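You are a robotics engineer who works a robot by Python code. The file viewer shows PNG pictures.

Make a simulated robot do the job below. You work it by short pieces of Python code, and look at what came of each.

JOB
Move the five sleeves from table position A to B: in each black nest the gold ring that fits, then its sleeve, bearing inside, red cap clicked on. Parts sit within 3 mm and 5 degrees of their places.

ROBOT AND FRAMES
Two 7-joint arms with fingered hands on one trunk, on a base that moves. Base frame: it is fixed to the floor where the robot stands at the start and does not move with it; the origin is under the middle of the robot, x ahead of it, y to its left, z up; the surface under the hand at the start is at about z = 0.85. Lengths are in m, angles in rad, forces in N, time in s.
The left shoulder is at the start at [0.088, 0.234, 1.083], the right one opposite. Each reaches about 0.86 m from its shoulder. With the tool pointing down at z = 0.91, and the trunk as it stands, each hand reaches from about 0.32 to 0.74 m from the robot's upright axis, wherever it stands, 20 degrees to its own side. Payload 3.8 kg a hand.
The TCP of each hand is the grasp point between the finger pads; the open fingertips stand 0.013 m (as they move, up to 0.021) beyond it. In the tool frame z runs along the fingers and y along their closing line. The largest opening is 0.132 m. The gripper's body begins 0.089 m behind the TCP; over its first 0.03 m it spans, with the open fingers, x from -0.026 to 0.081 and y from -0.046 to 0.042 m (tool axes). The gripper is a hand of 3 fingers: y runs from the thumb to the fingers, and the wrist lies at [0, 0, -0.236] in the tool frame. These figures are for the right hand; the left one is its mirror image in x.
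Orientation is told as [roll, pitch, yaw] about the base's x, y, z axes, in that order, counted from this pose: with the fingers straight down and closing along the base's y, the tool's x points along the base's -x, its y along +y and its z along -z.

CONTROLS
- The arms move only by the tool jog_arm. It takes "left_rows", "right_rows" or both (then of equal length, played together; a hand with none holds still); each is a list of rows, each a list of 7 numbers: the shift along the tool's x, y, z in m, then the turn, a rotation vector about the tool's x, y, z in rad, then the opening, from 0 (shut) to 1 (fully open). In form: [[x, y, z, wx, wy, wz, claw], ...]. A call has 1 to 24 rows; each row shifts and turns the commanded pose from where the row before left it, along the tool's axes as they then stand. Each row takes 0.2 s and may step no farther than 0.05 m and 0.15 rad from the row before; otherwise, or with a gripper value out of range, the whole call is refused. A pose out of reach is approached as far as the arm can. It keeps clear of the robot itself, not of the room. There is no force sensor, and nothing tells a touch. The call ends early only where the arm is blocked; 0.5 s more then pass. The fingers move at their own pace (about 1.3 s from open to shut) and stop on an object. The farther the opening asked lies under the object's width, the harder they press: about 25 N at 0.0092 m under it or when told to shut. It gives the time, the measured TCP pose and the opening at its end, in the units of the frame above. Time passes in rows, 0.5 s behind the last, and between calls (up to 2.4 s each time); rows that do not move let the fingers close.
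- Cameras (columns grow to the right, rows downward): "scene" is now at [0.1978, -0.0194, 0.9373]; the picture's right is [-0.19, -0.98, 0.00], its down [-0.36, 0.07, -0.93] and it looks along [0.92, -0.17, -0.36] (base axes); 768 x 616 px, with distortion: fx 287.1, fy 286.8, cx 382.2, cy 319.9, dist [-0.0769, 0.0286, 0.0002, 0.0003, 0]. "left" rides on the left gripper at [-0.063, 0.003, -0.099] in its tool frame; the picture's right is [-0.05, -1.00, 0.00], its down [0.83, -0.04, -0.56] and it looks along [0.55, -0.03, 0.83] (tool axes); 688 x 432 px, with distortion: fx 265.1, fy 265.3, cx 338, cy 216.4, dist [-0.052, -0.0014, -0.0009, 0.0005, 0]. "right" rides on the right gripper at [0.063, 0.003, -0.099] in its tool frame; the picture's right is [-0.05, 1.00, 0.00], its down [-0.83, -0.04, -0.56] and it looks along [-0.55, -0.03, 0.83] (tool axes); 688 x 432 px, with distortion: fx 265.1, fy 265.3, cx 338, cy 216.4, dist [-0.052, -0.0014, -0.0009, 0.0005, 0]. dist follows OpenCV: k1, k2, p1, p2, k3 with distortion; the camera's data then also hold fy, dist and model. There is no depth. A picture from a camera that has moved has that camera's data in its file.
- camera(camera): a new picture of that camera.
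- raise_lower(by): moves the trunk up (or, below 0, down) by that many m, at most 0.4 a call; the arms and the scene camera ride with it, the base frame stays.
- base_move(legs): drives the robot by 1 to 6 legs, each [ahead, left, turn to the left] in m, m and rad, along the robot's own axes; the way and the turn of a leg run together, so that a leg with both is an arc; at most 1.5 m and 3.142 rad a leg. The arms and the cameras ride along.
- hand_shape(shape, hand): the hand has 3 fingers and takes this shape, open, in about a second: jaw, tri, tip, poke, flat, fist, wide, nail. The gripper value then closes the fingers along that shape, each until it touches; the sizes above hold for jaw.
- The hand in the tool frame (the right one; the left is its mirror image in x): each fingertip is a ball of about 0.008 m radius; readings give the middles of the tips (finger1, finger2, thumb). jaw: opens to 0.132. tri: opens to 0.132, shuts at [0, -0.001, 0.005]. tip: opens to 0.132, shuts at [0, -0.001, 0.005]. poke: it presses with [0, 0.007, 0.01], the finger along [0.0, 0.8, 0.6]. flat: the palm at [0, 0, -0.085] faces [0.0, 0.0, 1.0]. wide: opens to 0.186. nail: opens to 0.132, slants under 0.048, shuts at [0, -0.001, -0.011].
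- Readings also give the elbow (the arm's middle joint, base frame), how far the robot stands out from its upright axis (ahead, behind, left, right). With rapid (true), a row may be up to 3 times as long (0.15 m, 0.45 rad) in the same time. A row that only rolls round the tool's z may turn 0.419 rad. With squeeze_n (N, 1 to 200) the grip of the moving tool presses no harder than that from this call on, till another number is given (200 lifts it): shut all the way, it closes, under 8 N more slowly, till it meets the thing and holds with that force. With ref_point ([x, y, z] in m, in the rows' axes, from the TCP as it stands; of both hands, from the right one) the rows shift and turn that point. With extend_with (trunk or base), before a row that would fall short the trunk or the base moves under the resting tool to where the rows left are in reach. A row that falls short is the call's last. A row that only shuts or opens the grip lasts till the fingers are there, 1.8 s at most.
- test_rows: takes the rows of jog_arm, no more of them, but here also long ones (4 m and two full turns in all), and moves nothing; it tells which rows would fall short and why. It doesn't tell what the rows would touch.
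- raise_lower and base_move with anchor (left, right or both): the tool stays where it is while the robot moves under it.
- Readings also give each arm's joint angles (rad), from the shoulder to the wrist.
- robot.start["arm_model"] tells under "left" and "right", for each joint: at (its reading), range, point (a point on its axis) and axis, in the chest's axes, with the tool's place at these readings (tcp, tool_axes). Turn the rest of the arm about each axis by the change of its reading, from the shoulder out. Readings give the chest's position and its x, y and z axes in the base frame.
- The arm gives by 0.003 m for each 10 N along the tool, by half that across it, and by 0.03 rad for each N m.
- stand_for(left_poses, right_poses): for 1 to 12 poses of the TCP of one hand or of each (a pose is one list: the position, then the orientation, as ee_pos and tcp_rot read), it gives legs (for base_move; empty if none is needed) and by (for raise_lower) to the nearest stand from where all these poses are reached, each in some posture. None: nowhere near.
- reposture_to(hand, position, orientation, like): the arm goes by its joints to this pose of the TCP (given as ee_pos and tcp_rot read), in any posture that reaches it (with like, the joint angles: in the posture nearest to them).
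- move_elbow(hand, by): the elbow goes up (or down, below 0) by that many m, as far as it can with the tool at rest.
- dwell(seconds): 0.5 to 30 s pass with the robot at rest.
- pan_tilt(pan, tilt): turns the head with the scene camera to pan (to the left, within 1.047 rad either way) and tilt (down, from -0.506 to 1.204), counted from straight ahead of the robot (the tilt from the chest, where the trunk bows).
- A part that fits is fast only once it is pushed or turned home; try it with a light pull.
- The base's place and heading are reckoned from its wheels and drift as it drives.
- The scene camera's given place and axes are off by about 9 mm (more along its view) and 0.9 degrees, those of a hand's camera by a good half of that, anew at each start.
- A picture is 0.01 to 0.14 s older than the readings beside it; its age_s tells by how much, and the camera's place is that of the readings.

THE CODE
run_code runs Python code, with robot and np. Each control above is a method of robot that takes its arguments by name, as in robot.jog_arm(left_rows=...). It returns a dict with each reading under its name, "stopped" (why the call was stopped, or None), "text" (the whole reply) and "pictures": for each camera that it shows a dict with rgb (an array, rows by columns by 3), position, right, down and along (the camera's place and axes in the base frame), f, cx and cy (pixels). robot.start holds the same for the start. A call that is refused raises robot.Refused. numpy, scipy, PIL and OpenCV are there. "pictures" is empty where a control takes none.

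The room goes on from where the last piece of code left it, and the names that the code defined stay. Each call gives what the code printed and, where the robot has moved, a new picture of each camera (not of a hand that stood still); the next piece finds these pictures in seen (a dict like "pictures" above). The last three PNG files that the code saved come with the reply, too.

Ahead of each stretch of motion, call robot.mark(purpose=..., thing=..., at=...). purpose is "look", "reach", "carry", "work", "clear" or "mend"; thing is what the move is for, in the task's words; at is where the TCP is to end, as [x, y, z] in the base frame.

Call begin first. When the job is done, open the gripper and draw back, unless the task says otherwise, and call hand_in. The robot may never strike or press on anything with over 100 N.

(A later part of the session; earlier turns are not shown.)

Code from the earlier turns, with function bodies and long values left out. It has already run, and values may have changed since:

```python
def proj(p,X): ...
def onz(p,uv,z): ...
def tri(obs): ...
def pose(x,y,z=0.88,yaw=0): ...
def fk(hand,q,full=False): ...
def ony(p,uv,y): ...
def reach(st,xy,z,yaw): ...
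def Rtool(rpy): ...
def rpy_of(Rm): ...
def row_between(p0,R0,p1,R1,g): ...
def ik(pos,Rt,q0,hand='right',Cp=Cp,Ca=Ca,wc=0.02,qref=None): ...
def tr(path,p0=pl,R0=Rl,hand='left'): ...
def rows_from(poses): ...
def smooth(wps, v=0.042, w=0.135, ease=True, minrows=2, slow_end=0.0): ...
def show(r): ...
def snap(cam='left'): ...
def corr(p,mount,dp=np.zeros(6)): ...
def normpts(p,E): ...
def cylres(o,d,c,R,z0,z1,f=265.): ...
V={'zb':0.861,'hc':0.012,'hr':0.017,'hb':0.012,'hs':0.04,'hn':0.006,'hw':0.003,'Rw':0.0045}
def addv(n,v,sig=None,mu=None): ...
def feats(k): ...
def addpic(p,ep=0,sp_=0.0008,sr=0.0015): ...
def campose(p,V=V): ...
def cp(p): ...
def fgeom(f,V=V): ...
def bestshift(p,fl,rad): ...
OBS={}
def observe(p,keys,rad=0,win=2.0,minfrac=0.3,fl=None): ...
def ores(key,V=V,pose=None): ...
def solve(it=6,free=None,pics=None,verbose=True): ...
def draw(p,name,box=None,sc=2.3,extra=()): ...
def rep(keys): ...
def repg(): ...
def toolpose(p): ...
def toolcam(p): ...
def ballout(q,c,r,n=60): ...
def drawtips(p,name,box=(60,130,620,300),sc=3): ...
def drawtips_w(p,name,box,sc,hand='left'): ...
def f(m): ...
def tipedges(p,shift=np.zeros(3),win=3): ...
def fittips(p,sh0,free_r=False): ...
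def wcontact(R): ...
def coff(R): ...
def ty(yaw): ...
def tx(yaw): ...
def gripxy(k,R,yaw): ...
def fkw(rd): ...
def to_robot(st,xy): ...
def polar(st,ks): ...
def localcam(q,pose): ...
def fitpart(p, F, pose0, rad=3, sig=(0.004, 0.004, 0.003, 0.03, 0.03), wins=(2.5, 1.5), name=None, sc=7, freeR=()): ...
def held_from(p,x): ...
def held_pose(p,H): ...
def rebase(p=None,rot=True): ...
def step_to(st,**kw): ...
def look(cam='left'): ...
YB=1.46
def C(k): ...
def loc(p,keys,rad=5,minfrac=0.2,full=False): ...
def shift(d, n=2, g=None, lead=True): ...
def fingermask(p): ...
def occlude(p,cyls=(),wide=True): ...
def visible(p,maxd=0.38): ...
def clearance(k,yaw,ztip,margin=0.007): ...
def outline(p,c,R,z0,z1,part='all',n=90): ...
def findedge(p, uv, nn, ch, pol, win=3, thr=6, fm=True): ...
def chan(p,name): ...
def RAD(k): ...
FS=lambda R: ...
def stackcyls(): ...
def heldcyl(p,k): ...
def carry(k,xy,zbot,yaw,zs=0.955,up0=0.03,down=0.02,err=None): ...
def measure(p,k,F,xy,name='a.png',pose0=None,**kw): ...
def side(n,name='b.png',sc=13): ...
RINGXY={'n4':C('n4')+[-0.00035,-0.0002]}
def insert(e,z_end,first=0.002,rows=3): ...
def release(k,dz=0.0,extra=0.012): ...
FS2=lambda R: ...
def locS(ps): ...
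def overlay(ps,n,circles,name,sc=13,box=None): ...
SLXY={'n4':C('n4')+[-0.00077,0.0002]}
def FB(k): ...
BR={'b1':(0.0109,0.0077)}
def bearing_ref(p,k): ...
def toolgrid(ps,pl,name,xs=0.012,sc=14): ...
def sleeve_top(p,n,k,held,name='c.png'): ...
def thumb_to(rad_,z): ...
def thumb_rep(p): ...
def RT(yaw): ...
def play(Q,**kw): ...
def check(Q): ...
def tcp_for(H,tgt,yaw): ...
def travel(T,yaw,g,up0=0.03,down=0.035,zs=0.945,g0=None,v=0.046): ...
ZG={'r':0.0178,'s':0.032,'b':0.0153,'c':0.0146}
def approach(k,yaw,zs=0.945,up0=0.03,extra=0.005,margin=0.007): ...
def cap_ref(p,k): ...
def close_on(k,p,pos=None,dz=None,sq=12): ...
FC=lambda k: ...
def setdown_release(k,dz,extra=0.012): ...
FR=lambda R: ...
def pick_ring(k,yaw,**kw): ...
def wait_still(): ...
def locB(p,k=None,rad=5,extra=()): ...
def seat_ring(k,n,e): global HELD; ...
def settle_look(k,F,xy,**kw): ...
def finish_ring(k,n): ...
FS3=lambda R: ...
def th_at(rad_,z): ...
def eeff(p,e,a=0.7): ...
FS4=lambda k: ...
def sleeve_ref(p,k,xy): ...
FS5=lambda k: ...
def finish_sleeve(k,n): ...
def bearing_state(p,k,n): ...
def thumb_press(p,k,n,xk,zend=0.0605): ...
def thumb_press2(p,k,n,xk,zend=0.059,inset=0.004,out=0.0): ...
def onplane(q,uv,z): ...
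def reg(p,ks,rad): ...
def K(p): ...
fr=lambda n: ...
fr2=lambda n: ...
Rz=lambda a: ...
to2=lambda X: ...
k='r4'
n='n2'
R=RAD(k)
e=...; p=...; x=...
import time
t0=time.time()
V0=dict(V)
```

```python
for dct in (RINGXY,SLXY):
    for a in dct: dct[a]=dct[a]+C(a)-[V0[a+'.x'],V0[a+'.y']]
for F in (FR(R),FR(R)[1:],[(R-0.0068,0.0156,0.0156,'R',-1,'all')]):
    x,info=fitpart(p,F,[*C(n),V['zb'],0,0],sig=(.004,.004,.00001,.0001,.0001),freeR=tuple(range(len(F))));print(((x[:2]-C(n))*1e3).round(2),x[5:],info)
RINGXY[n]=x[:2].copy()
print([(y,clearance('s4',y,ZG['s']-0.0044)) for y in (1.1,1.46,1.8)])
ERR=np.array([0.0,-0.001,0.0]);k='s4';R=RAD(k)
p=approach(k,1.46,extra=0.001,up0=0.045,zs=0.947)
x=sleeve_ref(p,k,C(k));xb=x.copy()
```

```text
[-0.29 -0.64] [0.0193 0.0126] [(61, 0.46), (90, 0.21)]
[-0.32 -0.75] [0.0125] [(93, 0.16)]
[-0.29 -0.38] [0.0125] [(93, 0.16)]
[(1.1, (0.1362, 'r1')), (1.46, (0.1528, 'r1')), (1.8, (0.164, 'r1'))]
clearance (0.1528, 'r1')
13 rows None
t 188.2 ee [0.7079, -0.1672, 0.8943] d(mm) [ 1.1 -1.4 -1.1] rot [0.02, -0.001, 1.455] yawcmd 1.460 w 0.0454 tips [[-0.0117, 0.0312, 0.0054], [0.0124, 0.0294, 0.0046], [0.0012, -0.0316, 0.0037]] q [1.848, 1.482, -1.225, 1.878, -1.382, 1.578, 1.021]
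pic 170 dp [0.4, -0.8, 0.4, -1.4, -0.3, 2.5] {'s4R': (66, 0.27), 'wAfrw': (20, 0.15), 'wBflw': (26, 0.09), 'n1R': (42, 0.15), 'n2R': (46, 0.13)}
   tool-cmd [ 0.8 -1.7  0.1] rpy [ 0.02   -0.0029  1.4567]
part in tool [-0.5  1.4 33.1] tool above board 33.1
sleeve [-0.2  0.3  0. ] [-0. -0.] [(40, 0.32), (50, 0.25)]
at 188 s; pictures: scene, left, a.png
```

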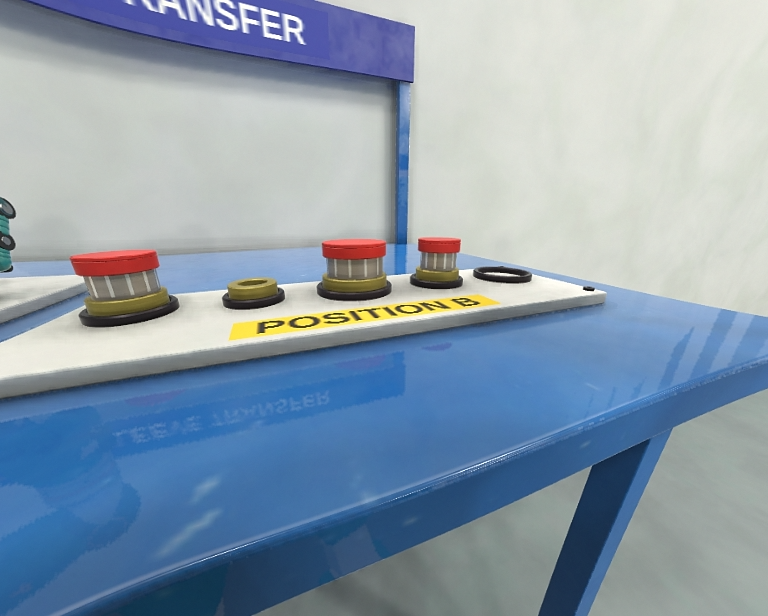

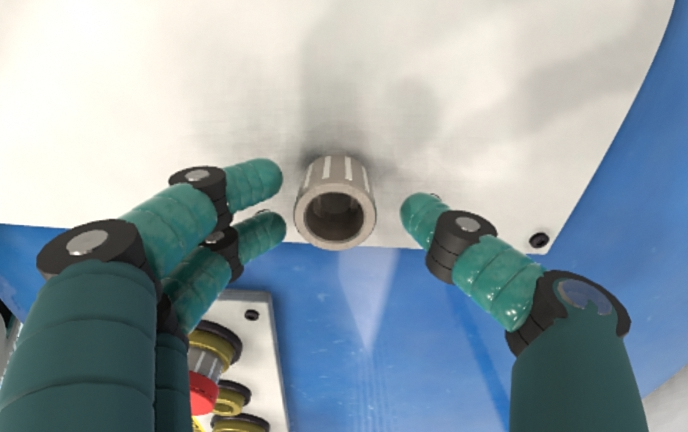

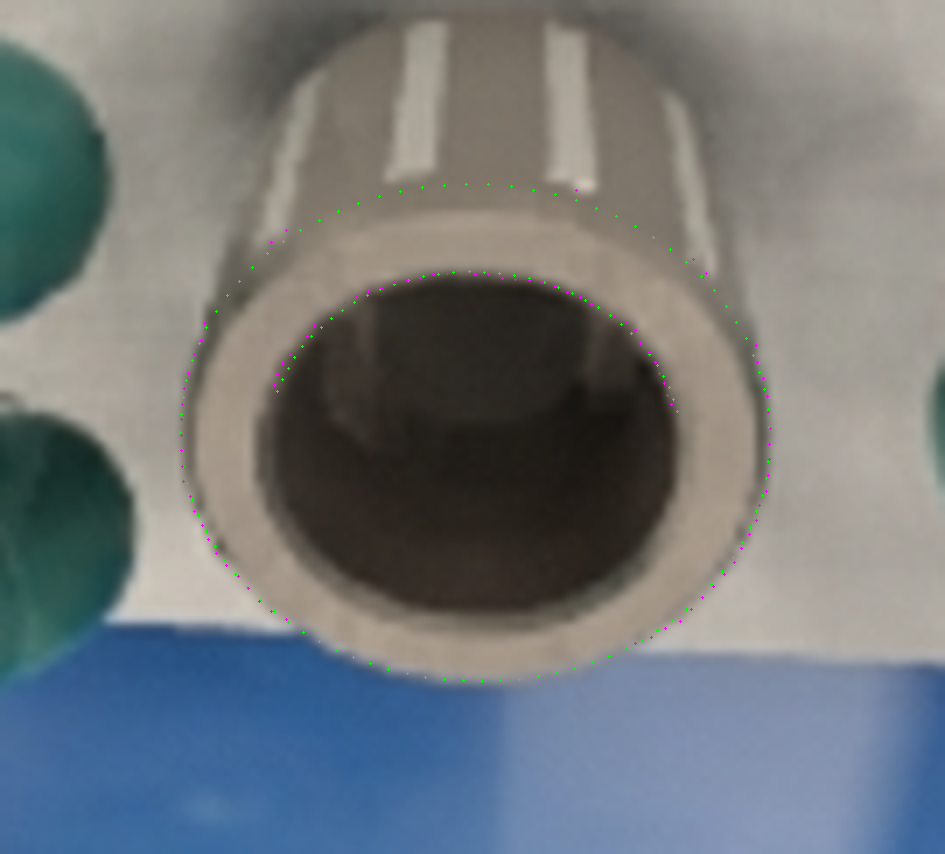

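```python
p=close_on(k,p,pos=xb[:2],dz=-0.0005,sq=12)
x=sleeve_ref(p,k,xb[:2]);HELD=held_from(p,x);print(HELD)
assert np.linalg.norm(x[:2]-xb[:2])<0.002
ERRB=np.array([0.0,-0.0012,0.0005])
p=carry(k,RINGXY[n],0.0215,YB,zs=0.962,up0=0.04,down=0.03)
x,e=measure(p,k,FS5(k),RINGXY[n],sig=(.004,.004,.0005,.02,.02),wins=(3,2,1.5));side(n);
```

```text
correction [-1.   1.  -0.5]
t 189.9 ee [0.7066, -0.165, 0.8953] d(mm) [ 0.8 -0.2  0.4] rot [0.02, -0.001, 1.455] yawcmd 1.460 w 0.0235 tips [[-0.0114, 0.0197, 0.0051], [0.012, 0.0205, 0.0049], [0.0003, -0.0202, 0.004]] q [1.845, 1.489, -1.223, 1.885, -1.381, 1.574, 1.021]
expected width 0.0233
pic 171 dp [1.0, -1.1, 0.7, 0.4, -0.6, 1.8] {'wAfrw': (29, 0.13), 'wBflw': (26, 0.13), 'n2R': (37, 0.11)}
   tool-cmd [ 1.  -1.1  0.1] rpy [ 0.021  -0.003   1.4551]
tool above board 32.6
sleeve [0.23 0.06 0.  ] [-0. -0.] [(40, 0.29), (15, 0.54)]
(array([0.0007, 0.0004, 0.0327]), array([-0.003 ,  0.021 , -0.9998]))
14 rows None
t 192.9 ee [0.5841, -0.3891, 0.9147] d(mm) [ 0.7 -0.3 -1.3] rot [0.02, -0.001, 1.455] yawcmd 1.460 w 0.0229 tips [[-0.0114, 0.0197, 0.0051], [0.012, 0.0205, 0.0049], [0.0003, -0.0202, 0.004]] q [2.066, 0.885, -1.25, 1.908, -1.372, 1.614, 1.677]
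pic 172 dp [0.2, 0.1, 0.9, -0.7, -0.7, 0.6] {'n1R': (37, 0.12), 'n2R': (65, 0.21), 'n3R': (42, 0.18), 'n5R': (16, 0.03), 'wBnrw': (16, 0.31), 'wBfrw': (16, 0.14)}
   tool-cmd [ 0.8 -1.1 -0.3] rpy [ 0.0208 -0.0042  1.4539]
[(41, 0.13), (11, 0.28), (31, 0.26)] part-target [ 0.79  0.64 21.42] tilt [  3. -14.] in tool [ 0.3  0.4 31.9] [ 0. 34.]
at 193 s; pictures: scene, left, a.png, b.png
```

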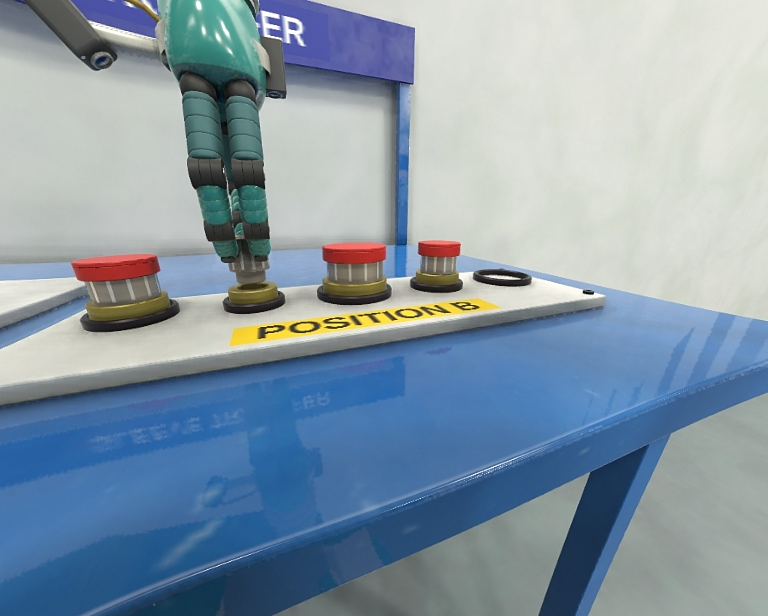

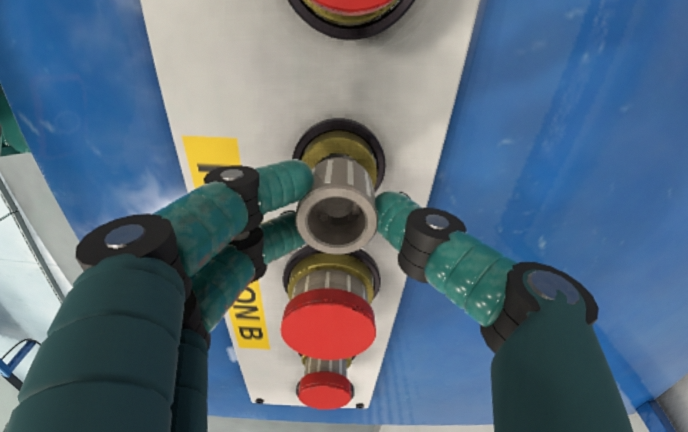

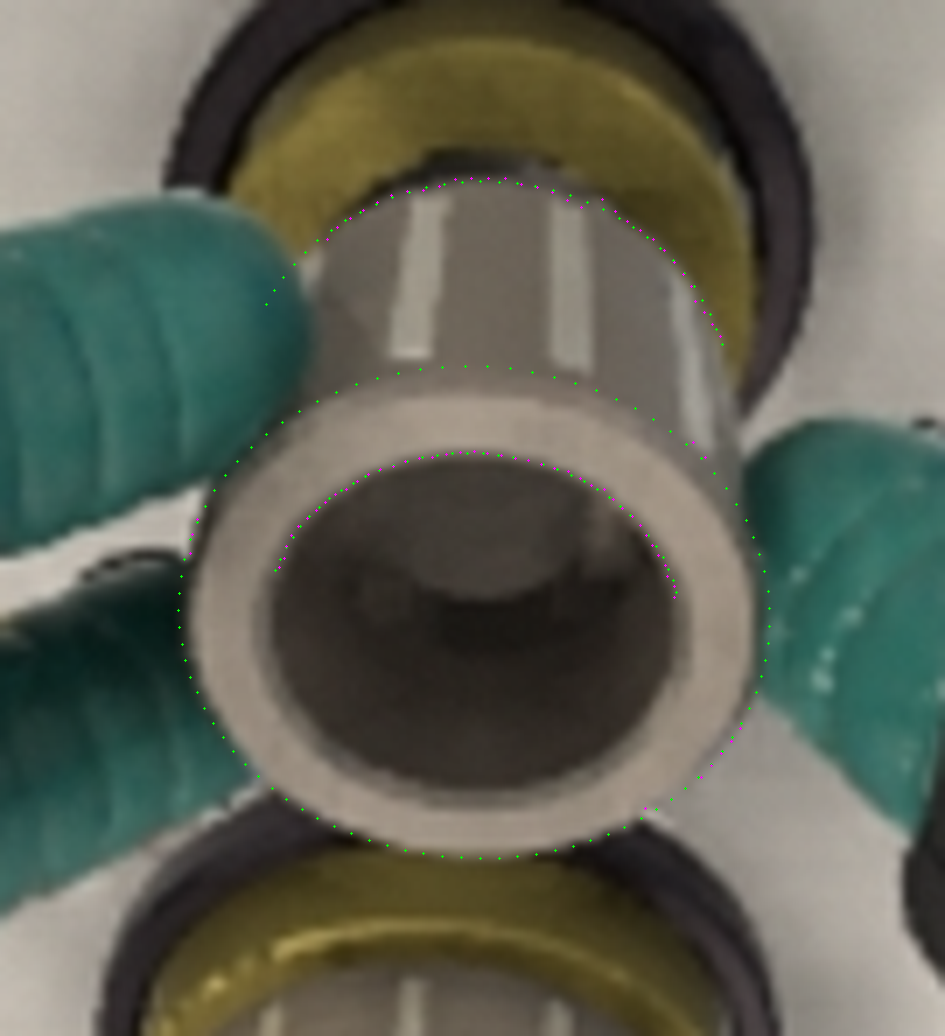

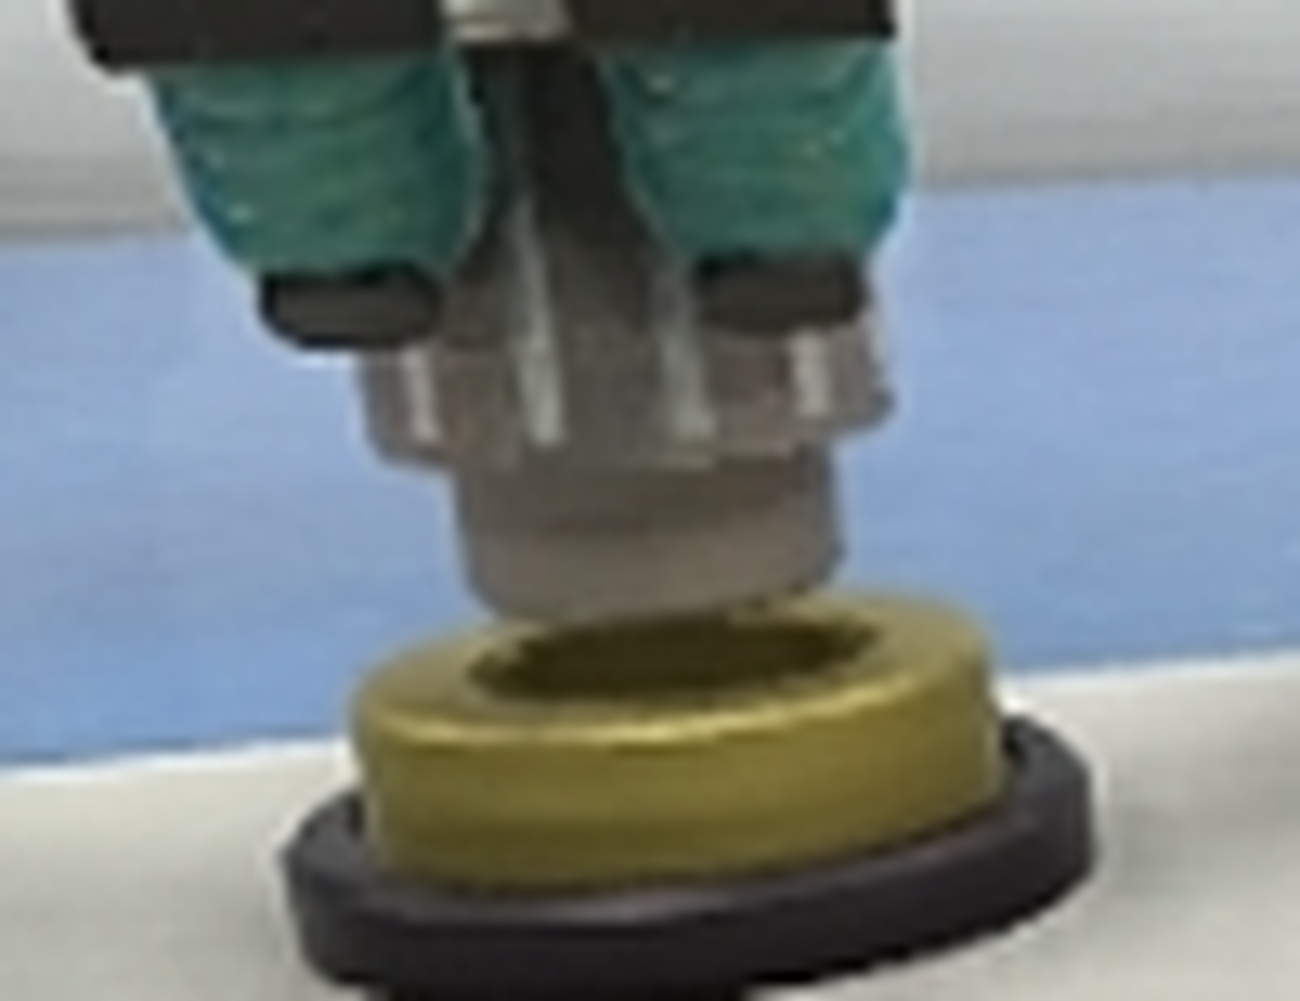

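```python
HELD=held_from(p,x)
r=insert(np.array([0.0006,0.0005,e[2]]),0.0048,first=0.002,rows=3)
p=look();locB(p,k);x,e=measure(p,k,FS5(k),RINGXY[n],sig=(.004,.004,.0005,.02,.02),wins=(3,2,1.5))
if e[2]<0.0078: p=finish_sleeve(k,n)
side(n);
```

```text
t 194.1 ee [0.583, -0.3901, 0.9002] d(mm) [ 0.2 -0.8  0.8] rot [0.018, -0.001, 1.455] yawcmd 1.460 w 0.0233 tips [[-0.0114, 0.0197, 0.0051], [0.0122, 0.0186, 0.0051], [0.0003, -0.0202, 0.004]] q [2.042, 0.876, -1.264, 1.92, -1.403, 1.593, 1.689]
pic 174 dp [-0.2, -0.3, -0.5, 1.3, -0.6, -1.1] {'n1R': (33, 0.17), 'n2R': (54, 0.16), 'n3R': (64, 0.15), 'n5R': (24, 0.08), 'wBnrw': (16, 0.23), 'wBfrw': (16, 0.1)}
   tool-cmd [-0.  -1.3  0.9] rpy [ 0.0193 -0.0041  1.455 ]
[(40, 0.25), (11, 0.23), (25, 0.21)] part-target [-0.64 -0.13  6.41] tilt [1. 4.] in tool [ 0.3  0.5 31.6] [-4. 15.]
t 195.2 ee [0.5824, -0.3911, 0.8964] d(mm) [-0.4 -1.8 -3. ] rot [0.02, -0.001, 1.455] yawcmd 1.460 w 0.042 tips [[-0.0118, 0.0288, 0.0051], [0.0123, 0.0289, 0.0054], [-0.0002, -0.0295, 0.0041]] q [2.04, 0.874, -1.265, 1.922, -1.405, 1.592, 1.689]
pic 176 dp [1.0, 0.0, 1.1, 0.2, -0.8, 0.7] {'n1R': (31, 0.19), 'n2R': (71, 0.16), 'n3R': (69, 0.18), 'n5R': (21, 0.05), 'wBnrw': (16, 0.17)}
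   tool-cmd [-1.1 -1.9 -1.1] rpy [ 0.0201 -0.0041  1.4539]
[-0.85 -0.46  6.2 ] [(89, 0.21)]
[-0.77 -0.54  6.2 ] [(41, 0.25), (42, 0.25)]
[-0.78 -0.57  6.2 ] [(41, 0.26), (41, 0.24), (36, 0.26)]
at 195 s; pictures: scene, left, a.png, b.png
```

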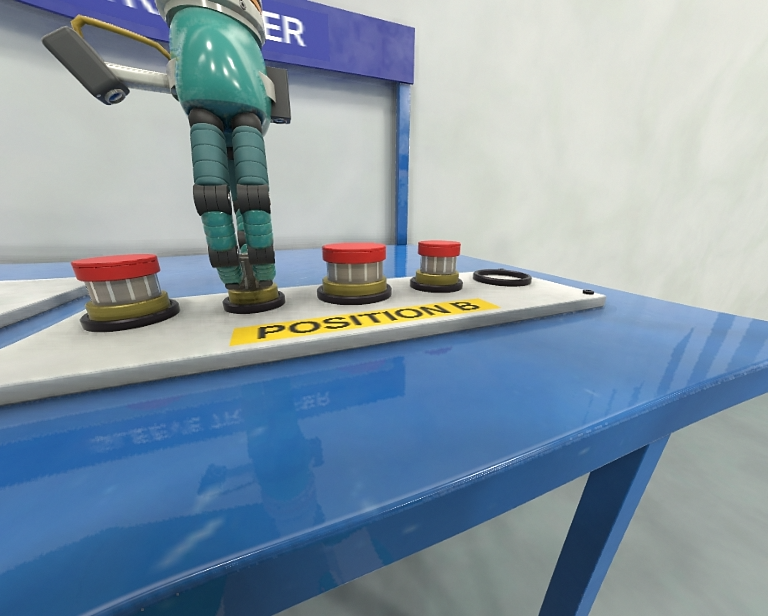

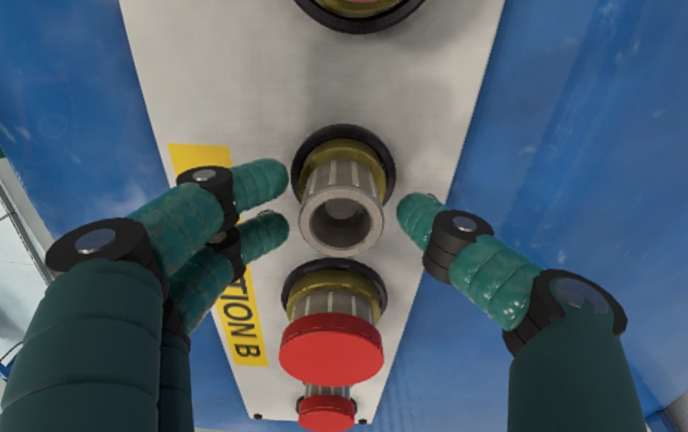

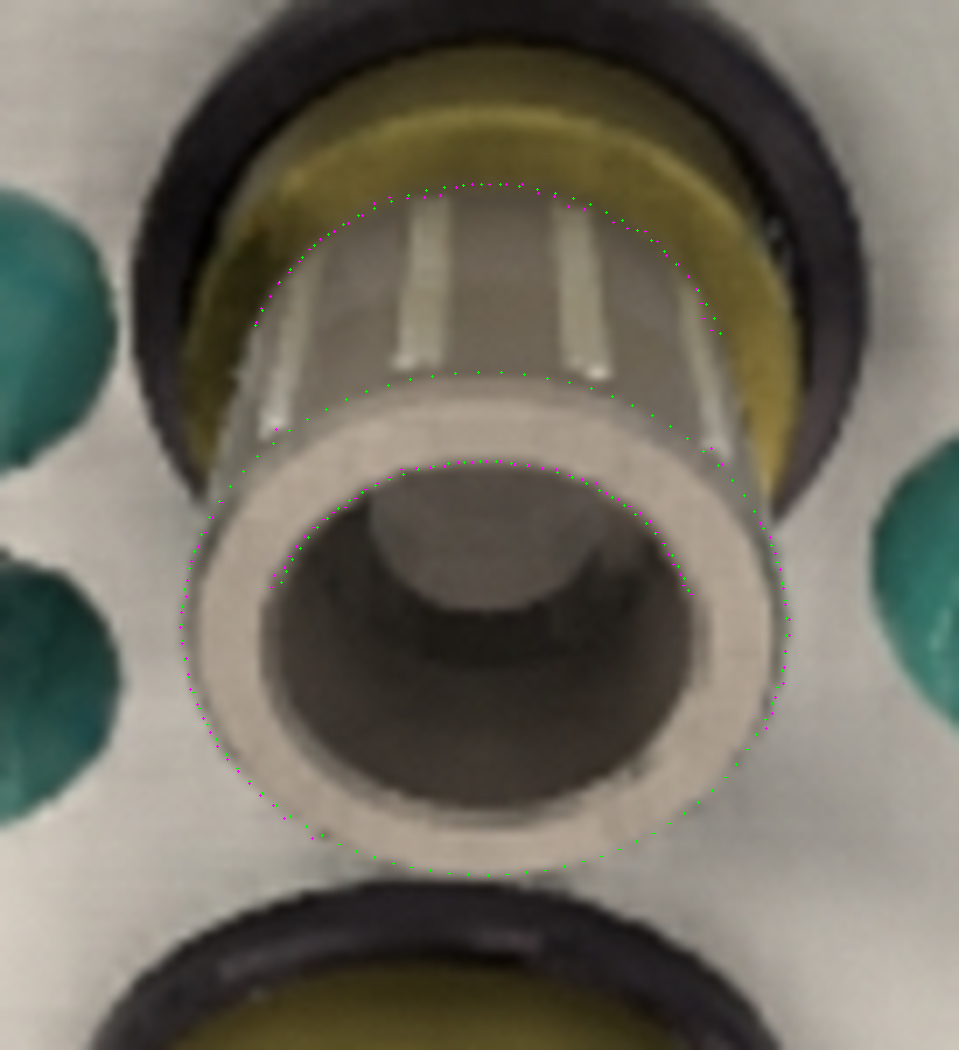

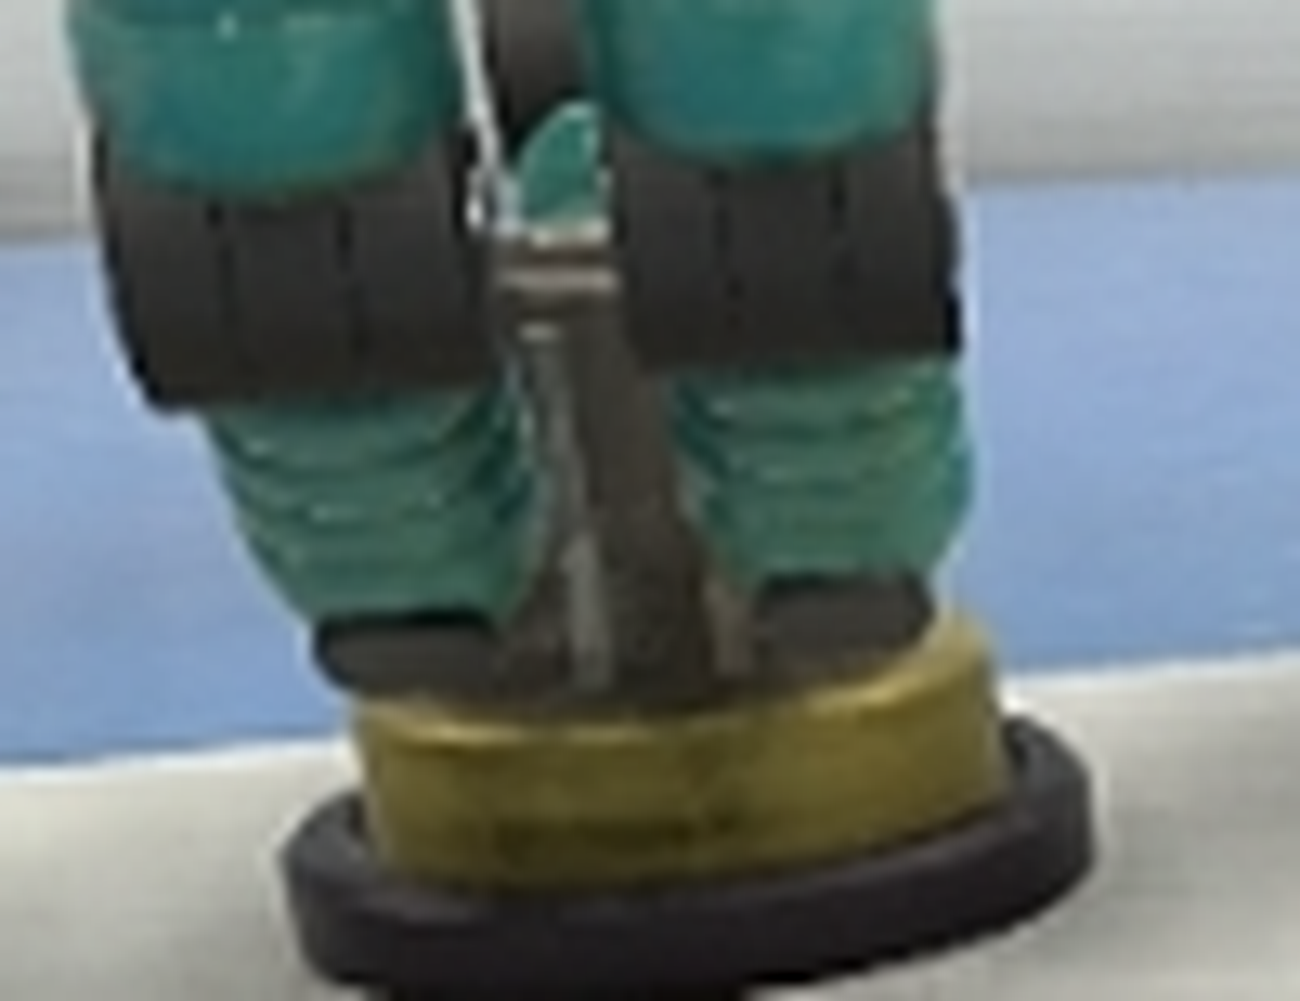

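```python
k='b5';BR[k]=(0.00878,0.00636);V['b5.R']=0.00878;V['b5.Ri']=0.00636;V['b2.R']=0.0153;V['b2.Ri']=0.0111
print([(y,clearance(k,y,ZG['b']-0.0044)) for y in (1.1,1.3,1.46,1.6,1.8,2.0)])
ERR=np.array([0.0,-0.001,-0.0002])
p=approach(k,1.46,up0=0.036,extra=0.0005,zs=0.947)
x=bearing_ref(p,k);xb=x.copy()
x_,info=fitpart(p,FB(k),x[:5],name='a.png',sc=11)
```

```text
[(1.1, (0.0138, 'c3')), (1.3, (0.0153, 'c3')), (1.46, (0.0184, 'c3')), (1.6, (0.0223, 'c3')), (1.8, (0.0293, 'c3')), (2.0, (0.0344, 'b2'))]
clearance (0.0184, 'c3')
19 rows None
t 199.4 ee [0.8259, 0.108, 0.8793] d(mm) [ 0.6 -1.7  0.9] rot [0.02, -0.001, 1.455] yawcmd 1.460 w 0.0335 tips [[-0.0126, 0.0256, 0.0059], [0.0125, 0.0246, 0.0058], [-0.0004, -0.0273, 0.0036]] q [1.642, 1.595, -1.227, 1.042, -1.382, 1.562, 0.038]
pic 178 dp [1.2, 0.2, 0.6, 0.2, 0.2, 0.5] {'c3R': (82, 0.1), 'b5R': (93, 0.16), 'b5i': (67, 0.28)}
   tool-cmd [ 1.2 -1.2  0.9] rpy [ 0.0215 -0.0025  1.456 ]
part in tool [-0.   2.7 17. ] tool above board 16.9
bearing [823.54 109.04 862.37  -0.01   0.01   8.8    6.39] [(100, 0.11), (100, 0.1)]
at 199 s; pictures: scene, left, a.png
```

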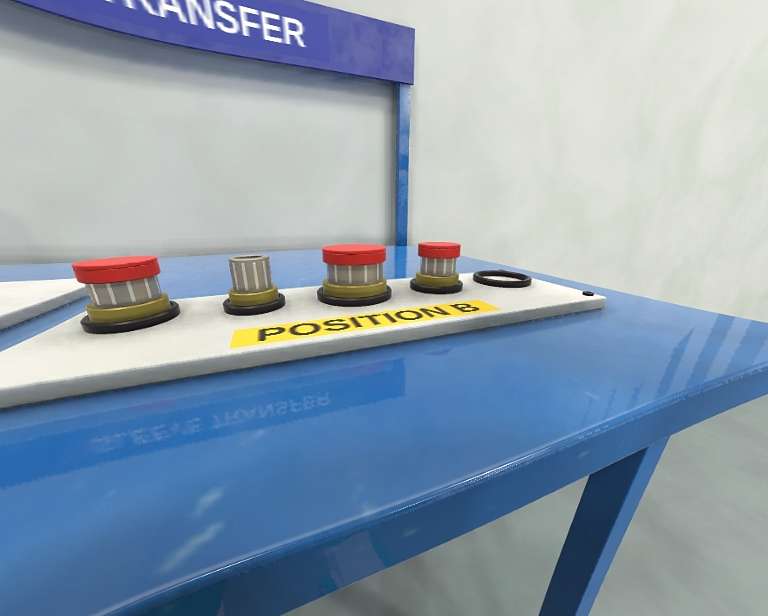

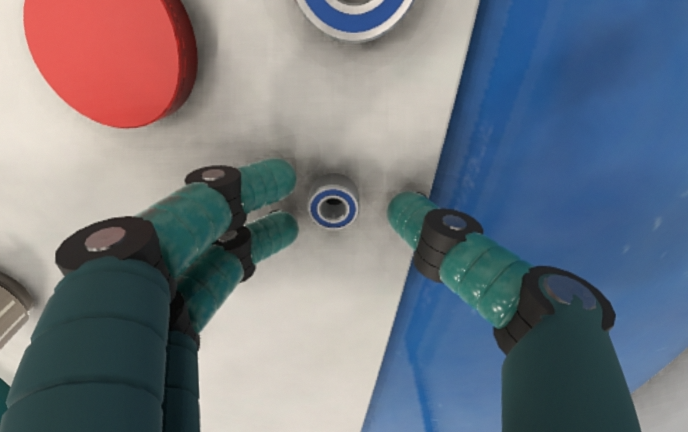

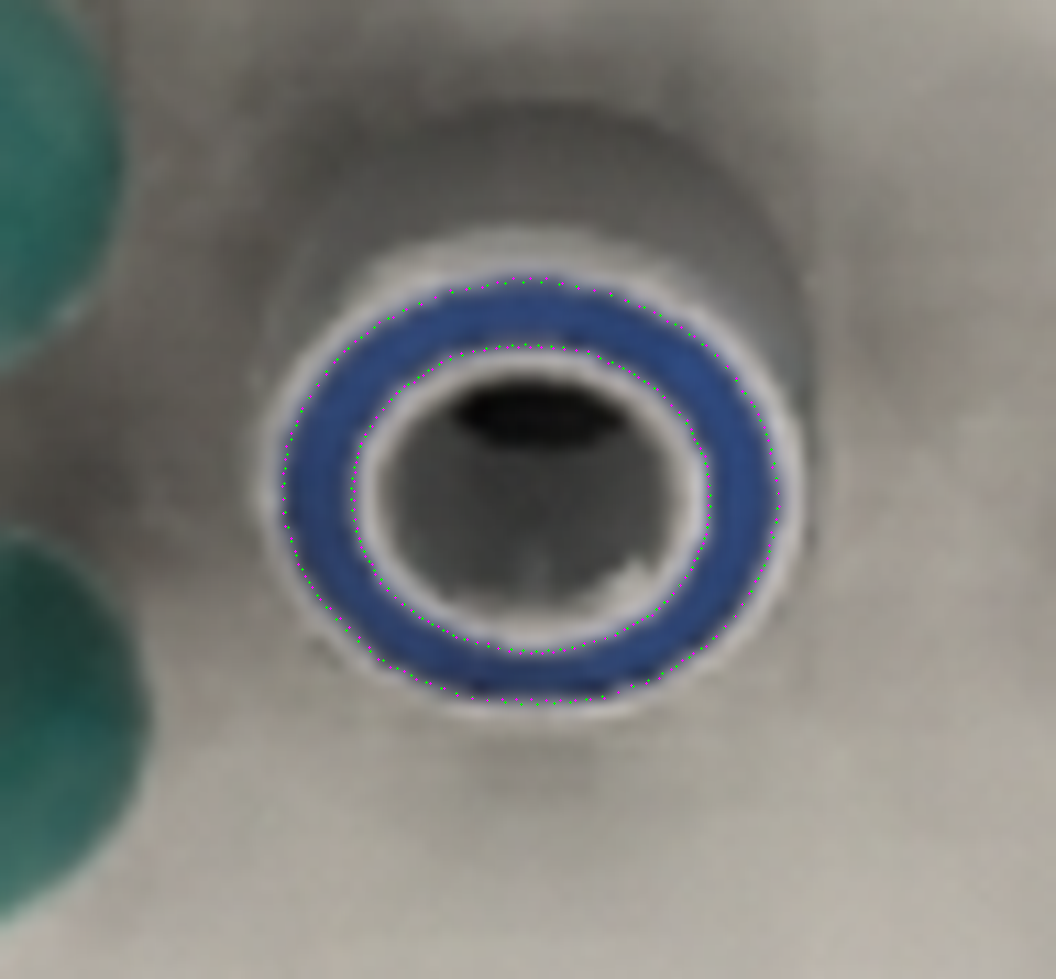

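```python
p=close_on(k,p,pos=xb[:2],dz=-0.0020,sq=8)
x,e=measure(p,k,FB(k),xb[:2],pose0=[*xb[:3],0,0],sc=11,sig=(.004,.004,.001,.08,.08));HELD=held_from(p,x)
```

```text
correction [-1.2  0.4 -2. ]
t 201.3 ee [0.825, 0.1097, 0.8768] d(mm) [ 0.9 -0.3  0.4] rot [0.02, -0.001, 1.455] yawcmd 1.460 w 0.0114 tips [[-0.0121, 0.0134, 0.0061], [0.0124, 0.0152, 0.0049], [-0.0001, -0.0142, 0.0039]] q [1.635, 1.597, -1.227, 1.047, -1.379, 1.557, 0.038]
expected width 0.0114
pic 179 dp [0.6, -0.6, 1.2, -0.3, 0.4, 0.1] {'c3R': (82, 0.11)}
   tool-cmd [ 1.5 -0.9  0.8] rpy [ 0.0216 -0.0041  1.4563]
tool above board 14.8
[(51, 0.1), (93, 0.1)] part-target [-0.31  0.15 -0.14] tilt [  1. -11.] in tool [ 0.3  2.  15. ] [-2. 32.]
at 201 s; pictures: scene, left, a.png
```

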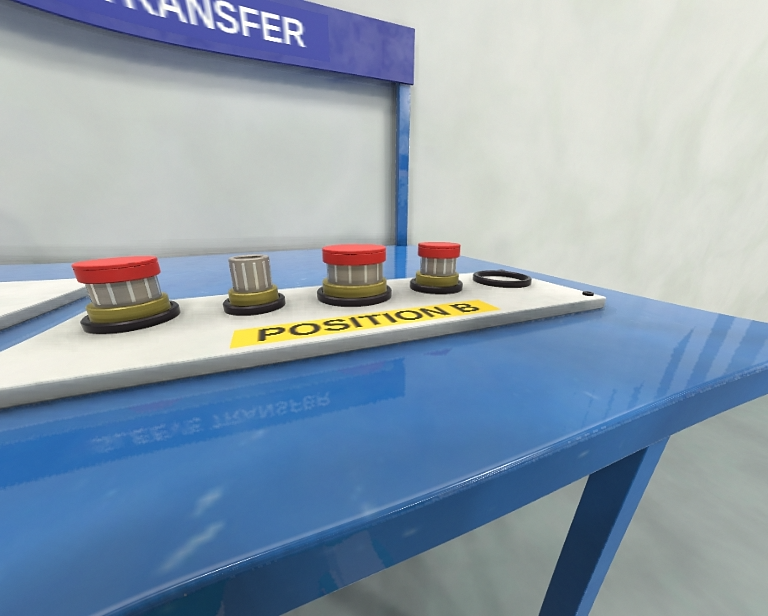

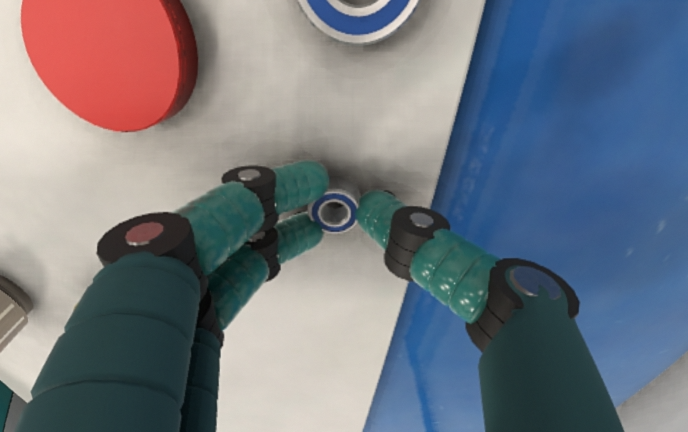

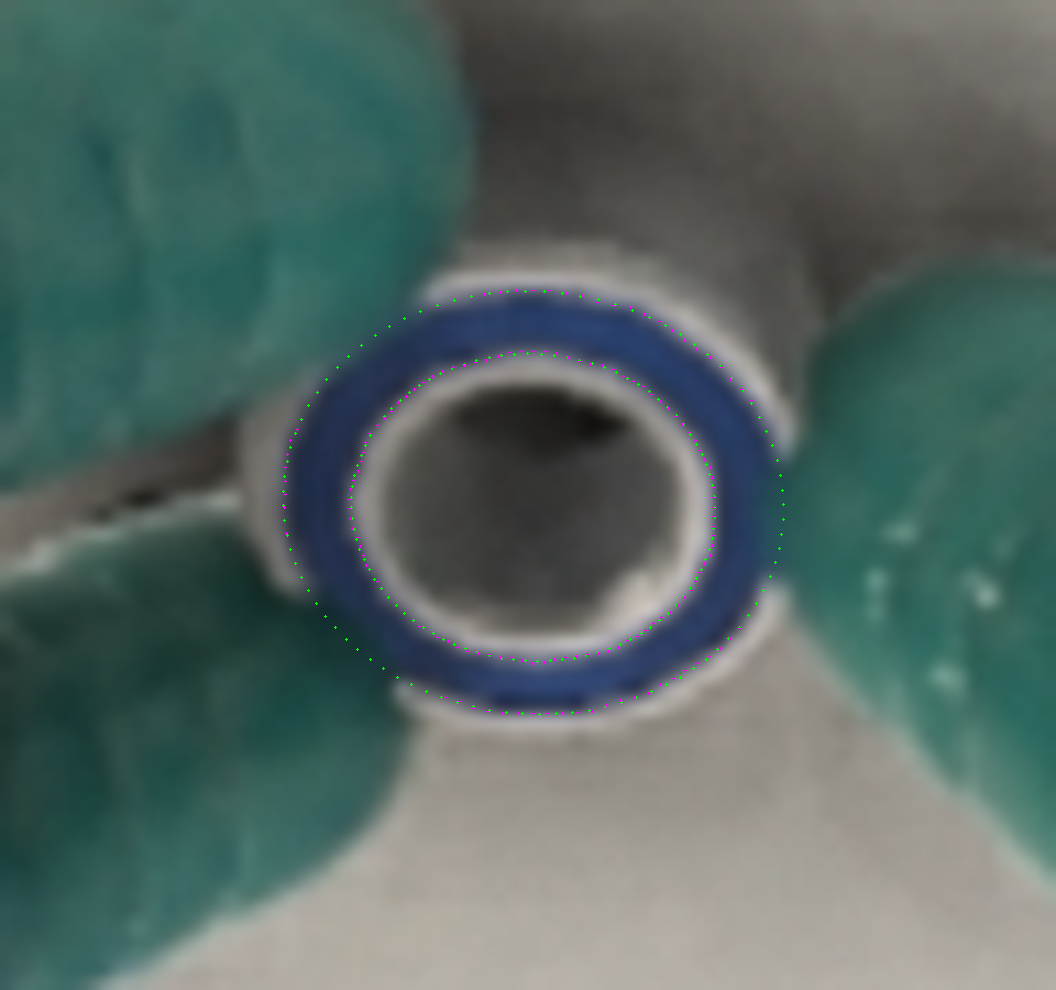

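```python
ERRB=np.array([0.0002,-0.0012,0.0])
p=carry(k,SLXY[n],0.0465,YB,zs=0.945,up0=0.035,down=0.016)
x,e=measure(p,k,FB(k),SLXY[n],sc=11,sig=(.004,.004,.001,.08,.08));side(n);
```

```text
21 rows None
t 205.8 ee [0.5844, -0.3894, 0.9223] d(mm) [ 0.4  0.1 -1.5] rot [0.02, -0.001, 1.455] yawcmd 1.460 w 0.0117 tips [[-0.0122, 0.0136, 0.0057], [0.0125, 0.014, 0.0049], [-0.0001, -0.0142, 0.0039]] q [2.08, 0.881, -1.236, 1.901, -1.358, 1.632, 1.679]
pic 180 dp [-0.1, -0.3, 0.5, 0.3, -0.9, -2.0] {'n1R': (37, 0.07), 'n2R': (71, 0.2), 'n3R': (41, 0.16), 'n4R': (14, 0.17), 'n5R': (22, 0.09), 'wBnrw': (16, 0.27), 'wBfrw': (16, 0.21)}
   tool-cmd [-0.3 -1.6 -0.6] rpy [ 0.021  -0.0045  1.4546]
[(44, 0.09), (85, 0.08)] part-target [-0.13  0.01 46.46] tilt [25. -9.] in tool [-0.   1.7 14.5] [21. 27.]
at 206 s; pictures: scene, left, a.png, b.png
```

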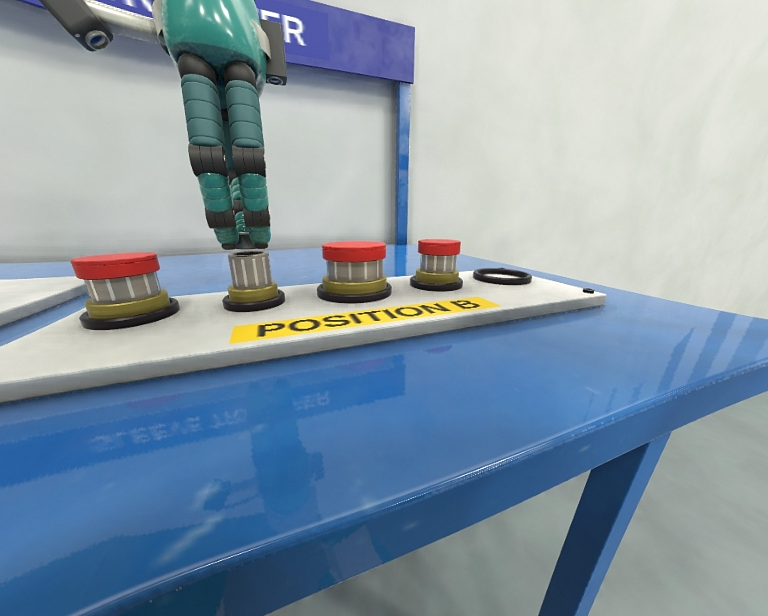

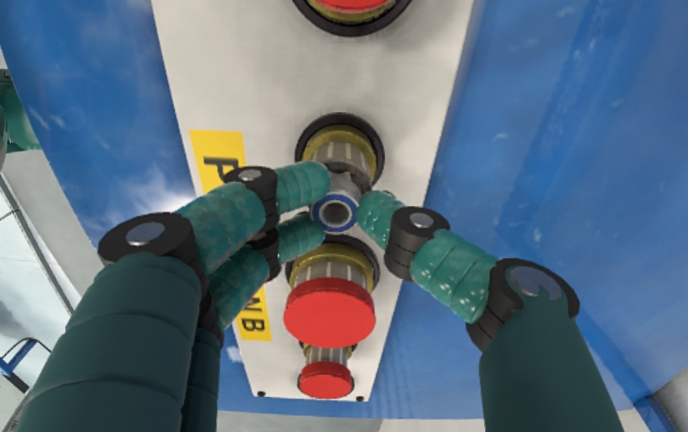

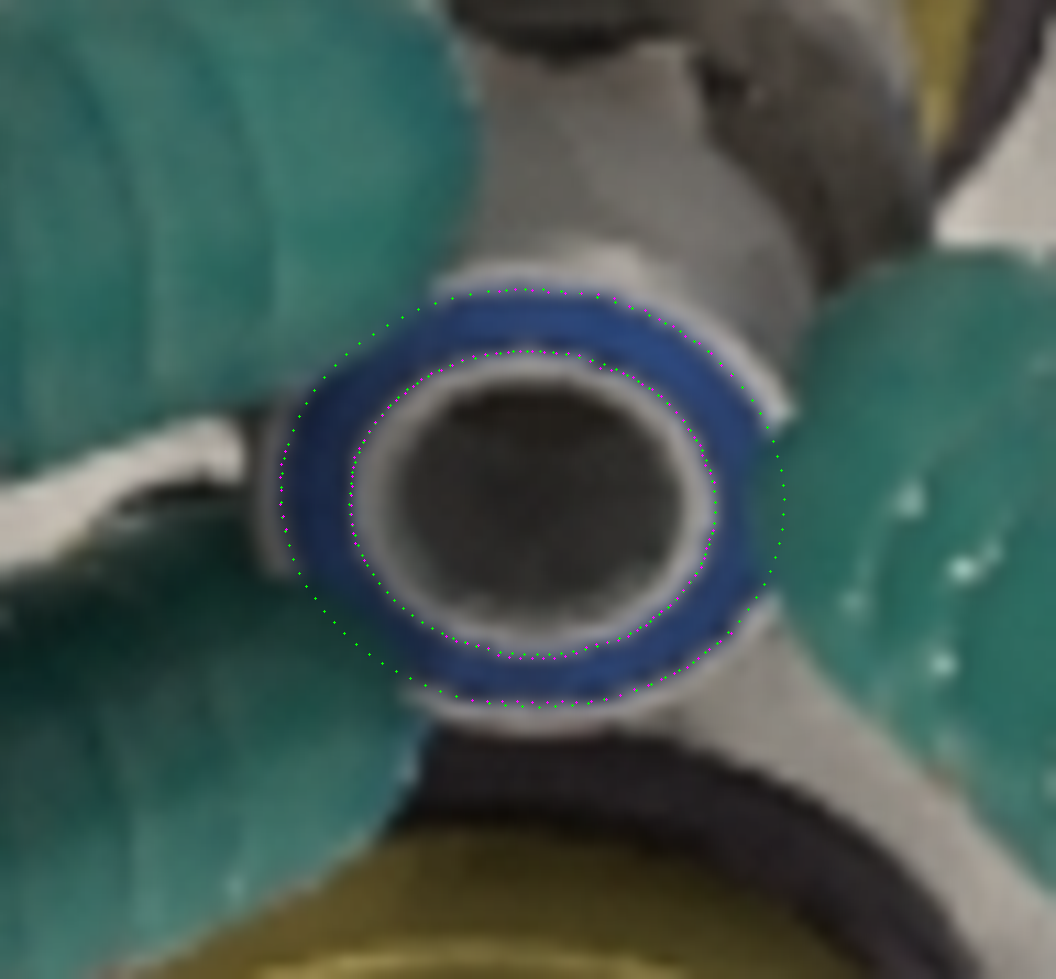

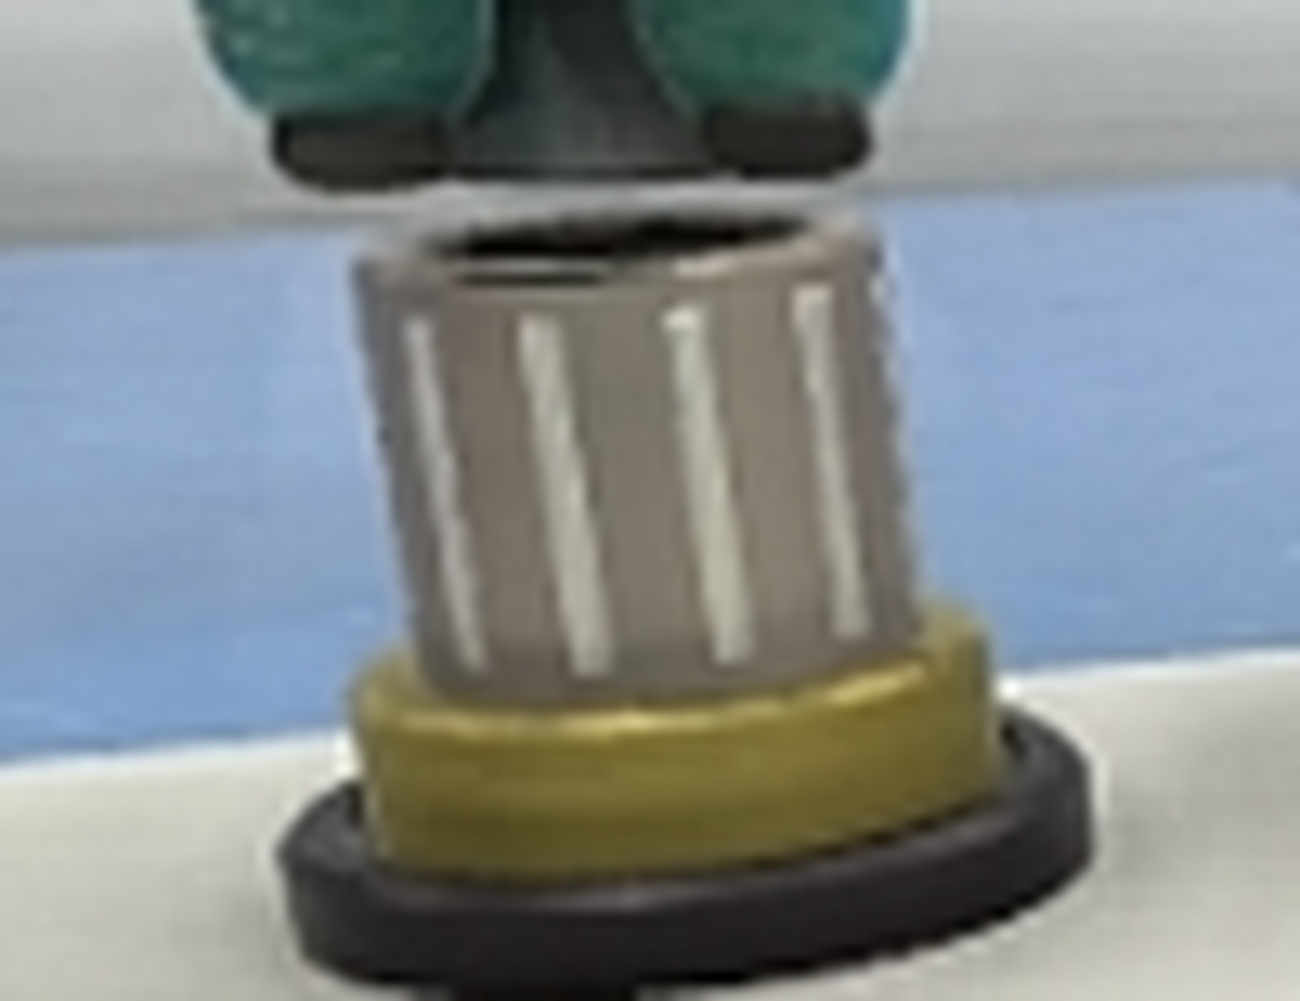

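```python
HELD=held_from(p,x)
r=play(shift([0,0,-0.004],2))
p=look();locB(p,k);x,e=measure(p,k,FB(k),SLXY[n],sc=11,sig=(.004,.004,.001,.08,.08));HELD=held_from(p,x)
if np.linalg.norm(e[:2])<0.0004:
    r=play(shift([0,0,0.0382-e[2]],2))
    p=look();locB(p,k);x,e=measure(p,k,FB(k),SLXY[n],sc=11,sig=(.004,.004,.001,.08,.08))
side(n);
```

```text
t 206.5 ee [0.5826, -0.3882, 0.9188] d(mm) [-1.4  1.3 -1. ] rot [0.02, -0.001, 1.455] yawcmd 1.460 w 0.0117 tips [[-0.0122, 0.0136, 0.0057], [0.0125, 0.014, 0.0049], [-0.0001, -0.0142, 0.0039]] q [2.073, 0.883, -1.239, 1.908, -1.365, 1.627, 1.682]
pic 182 dp [0.3, -0.4, -0.0, 1.1, -0.7, -1.1] {'n1R': (37, 0.15), 'n2R': (68, 0.19), 'n3R': (48, 0.18), 'n5R': (17, 0.13), 'wBnrw': (16, 0.23), 'wBfrw': (16, 0.23)}
   tool-cmd [-1.1 -0.9 -0.9] rpy [ 0.0211 -0.0046  1.4536]
[(43, 0.1), (84, 0.08)] part-target [-1.02  0.64 42.14] tilt [22. -7.] in tool [ 0.   1.8 14.5] [18. 25.]
at 207 s; pictures: scene, left, a.png, b.png
```

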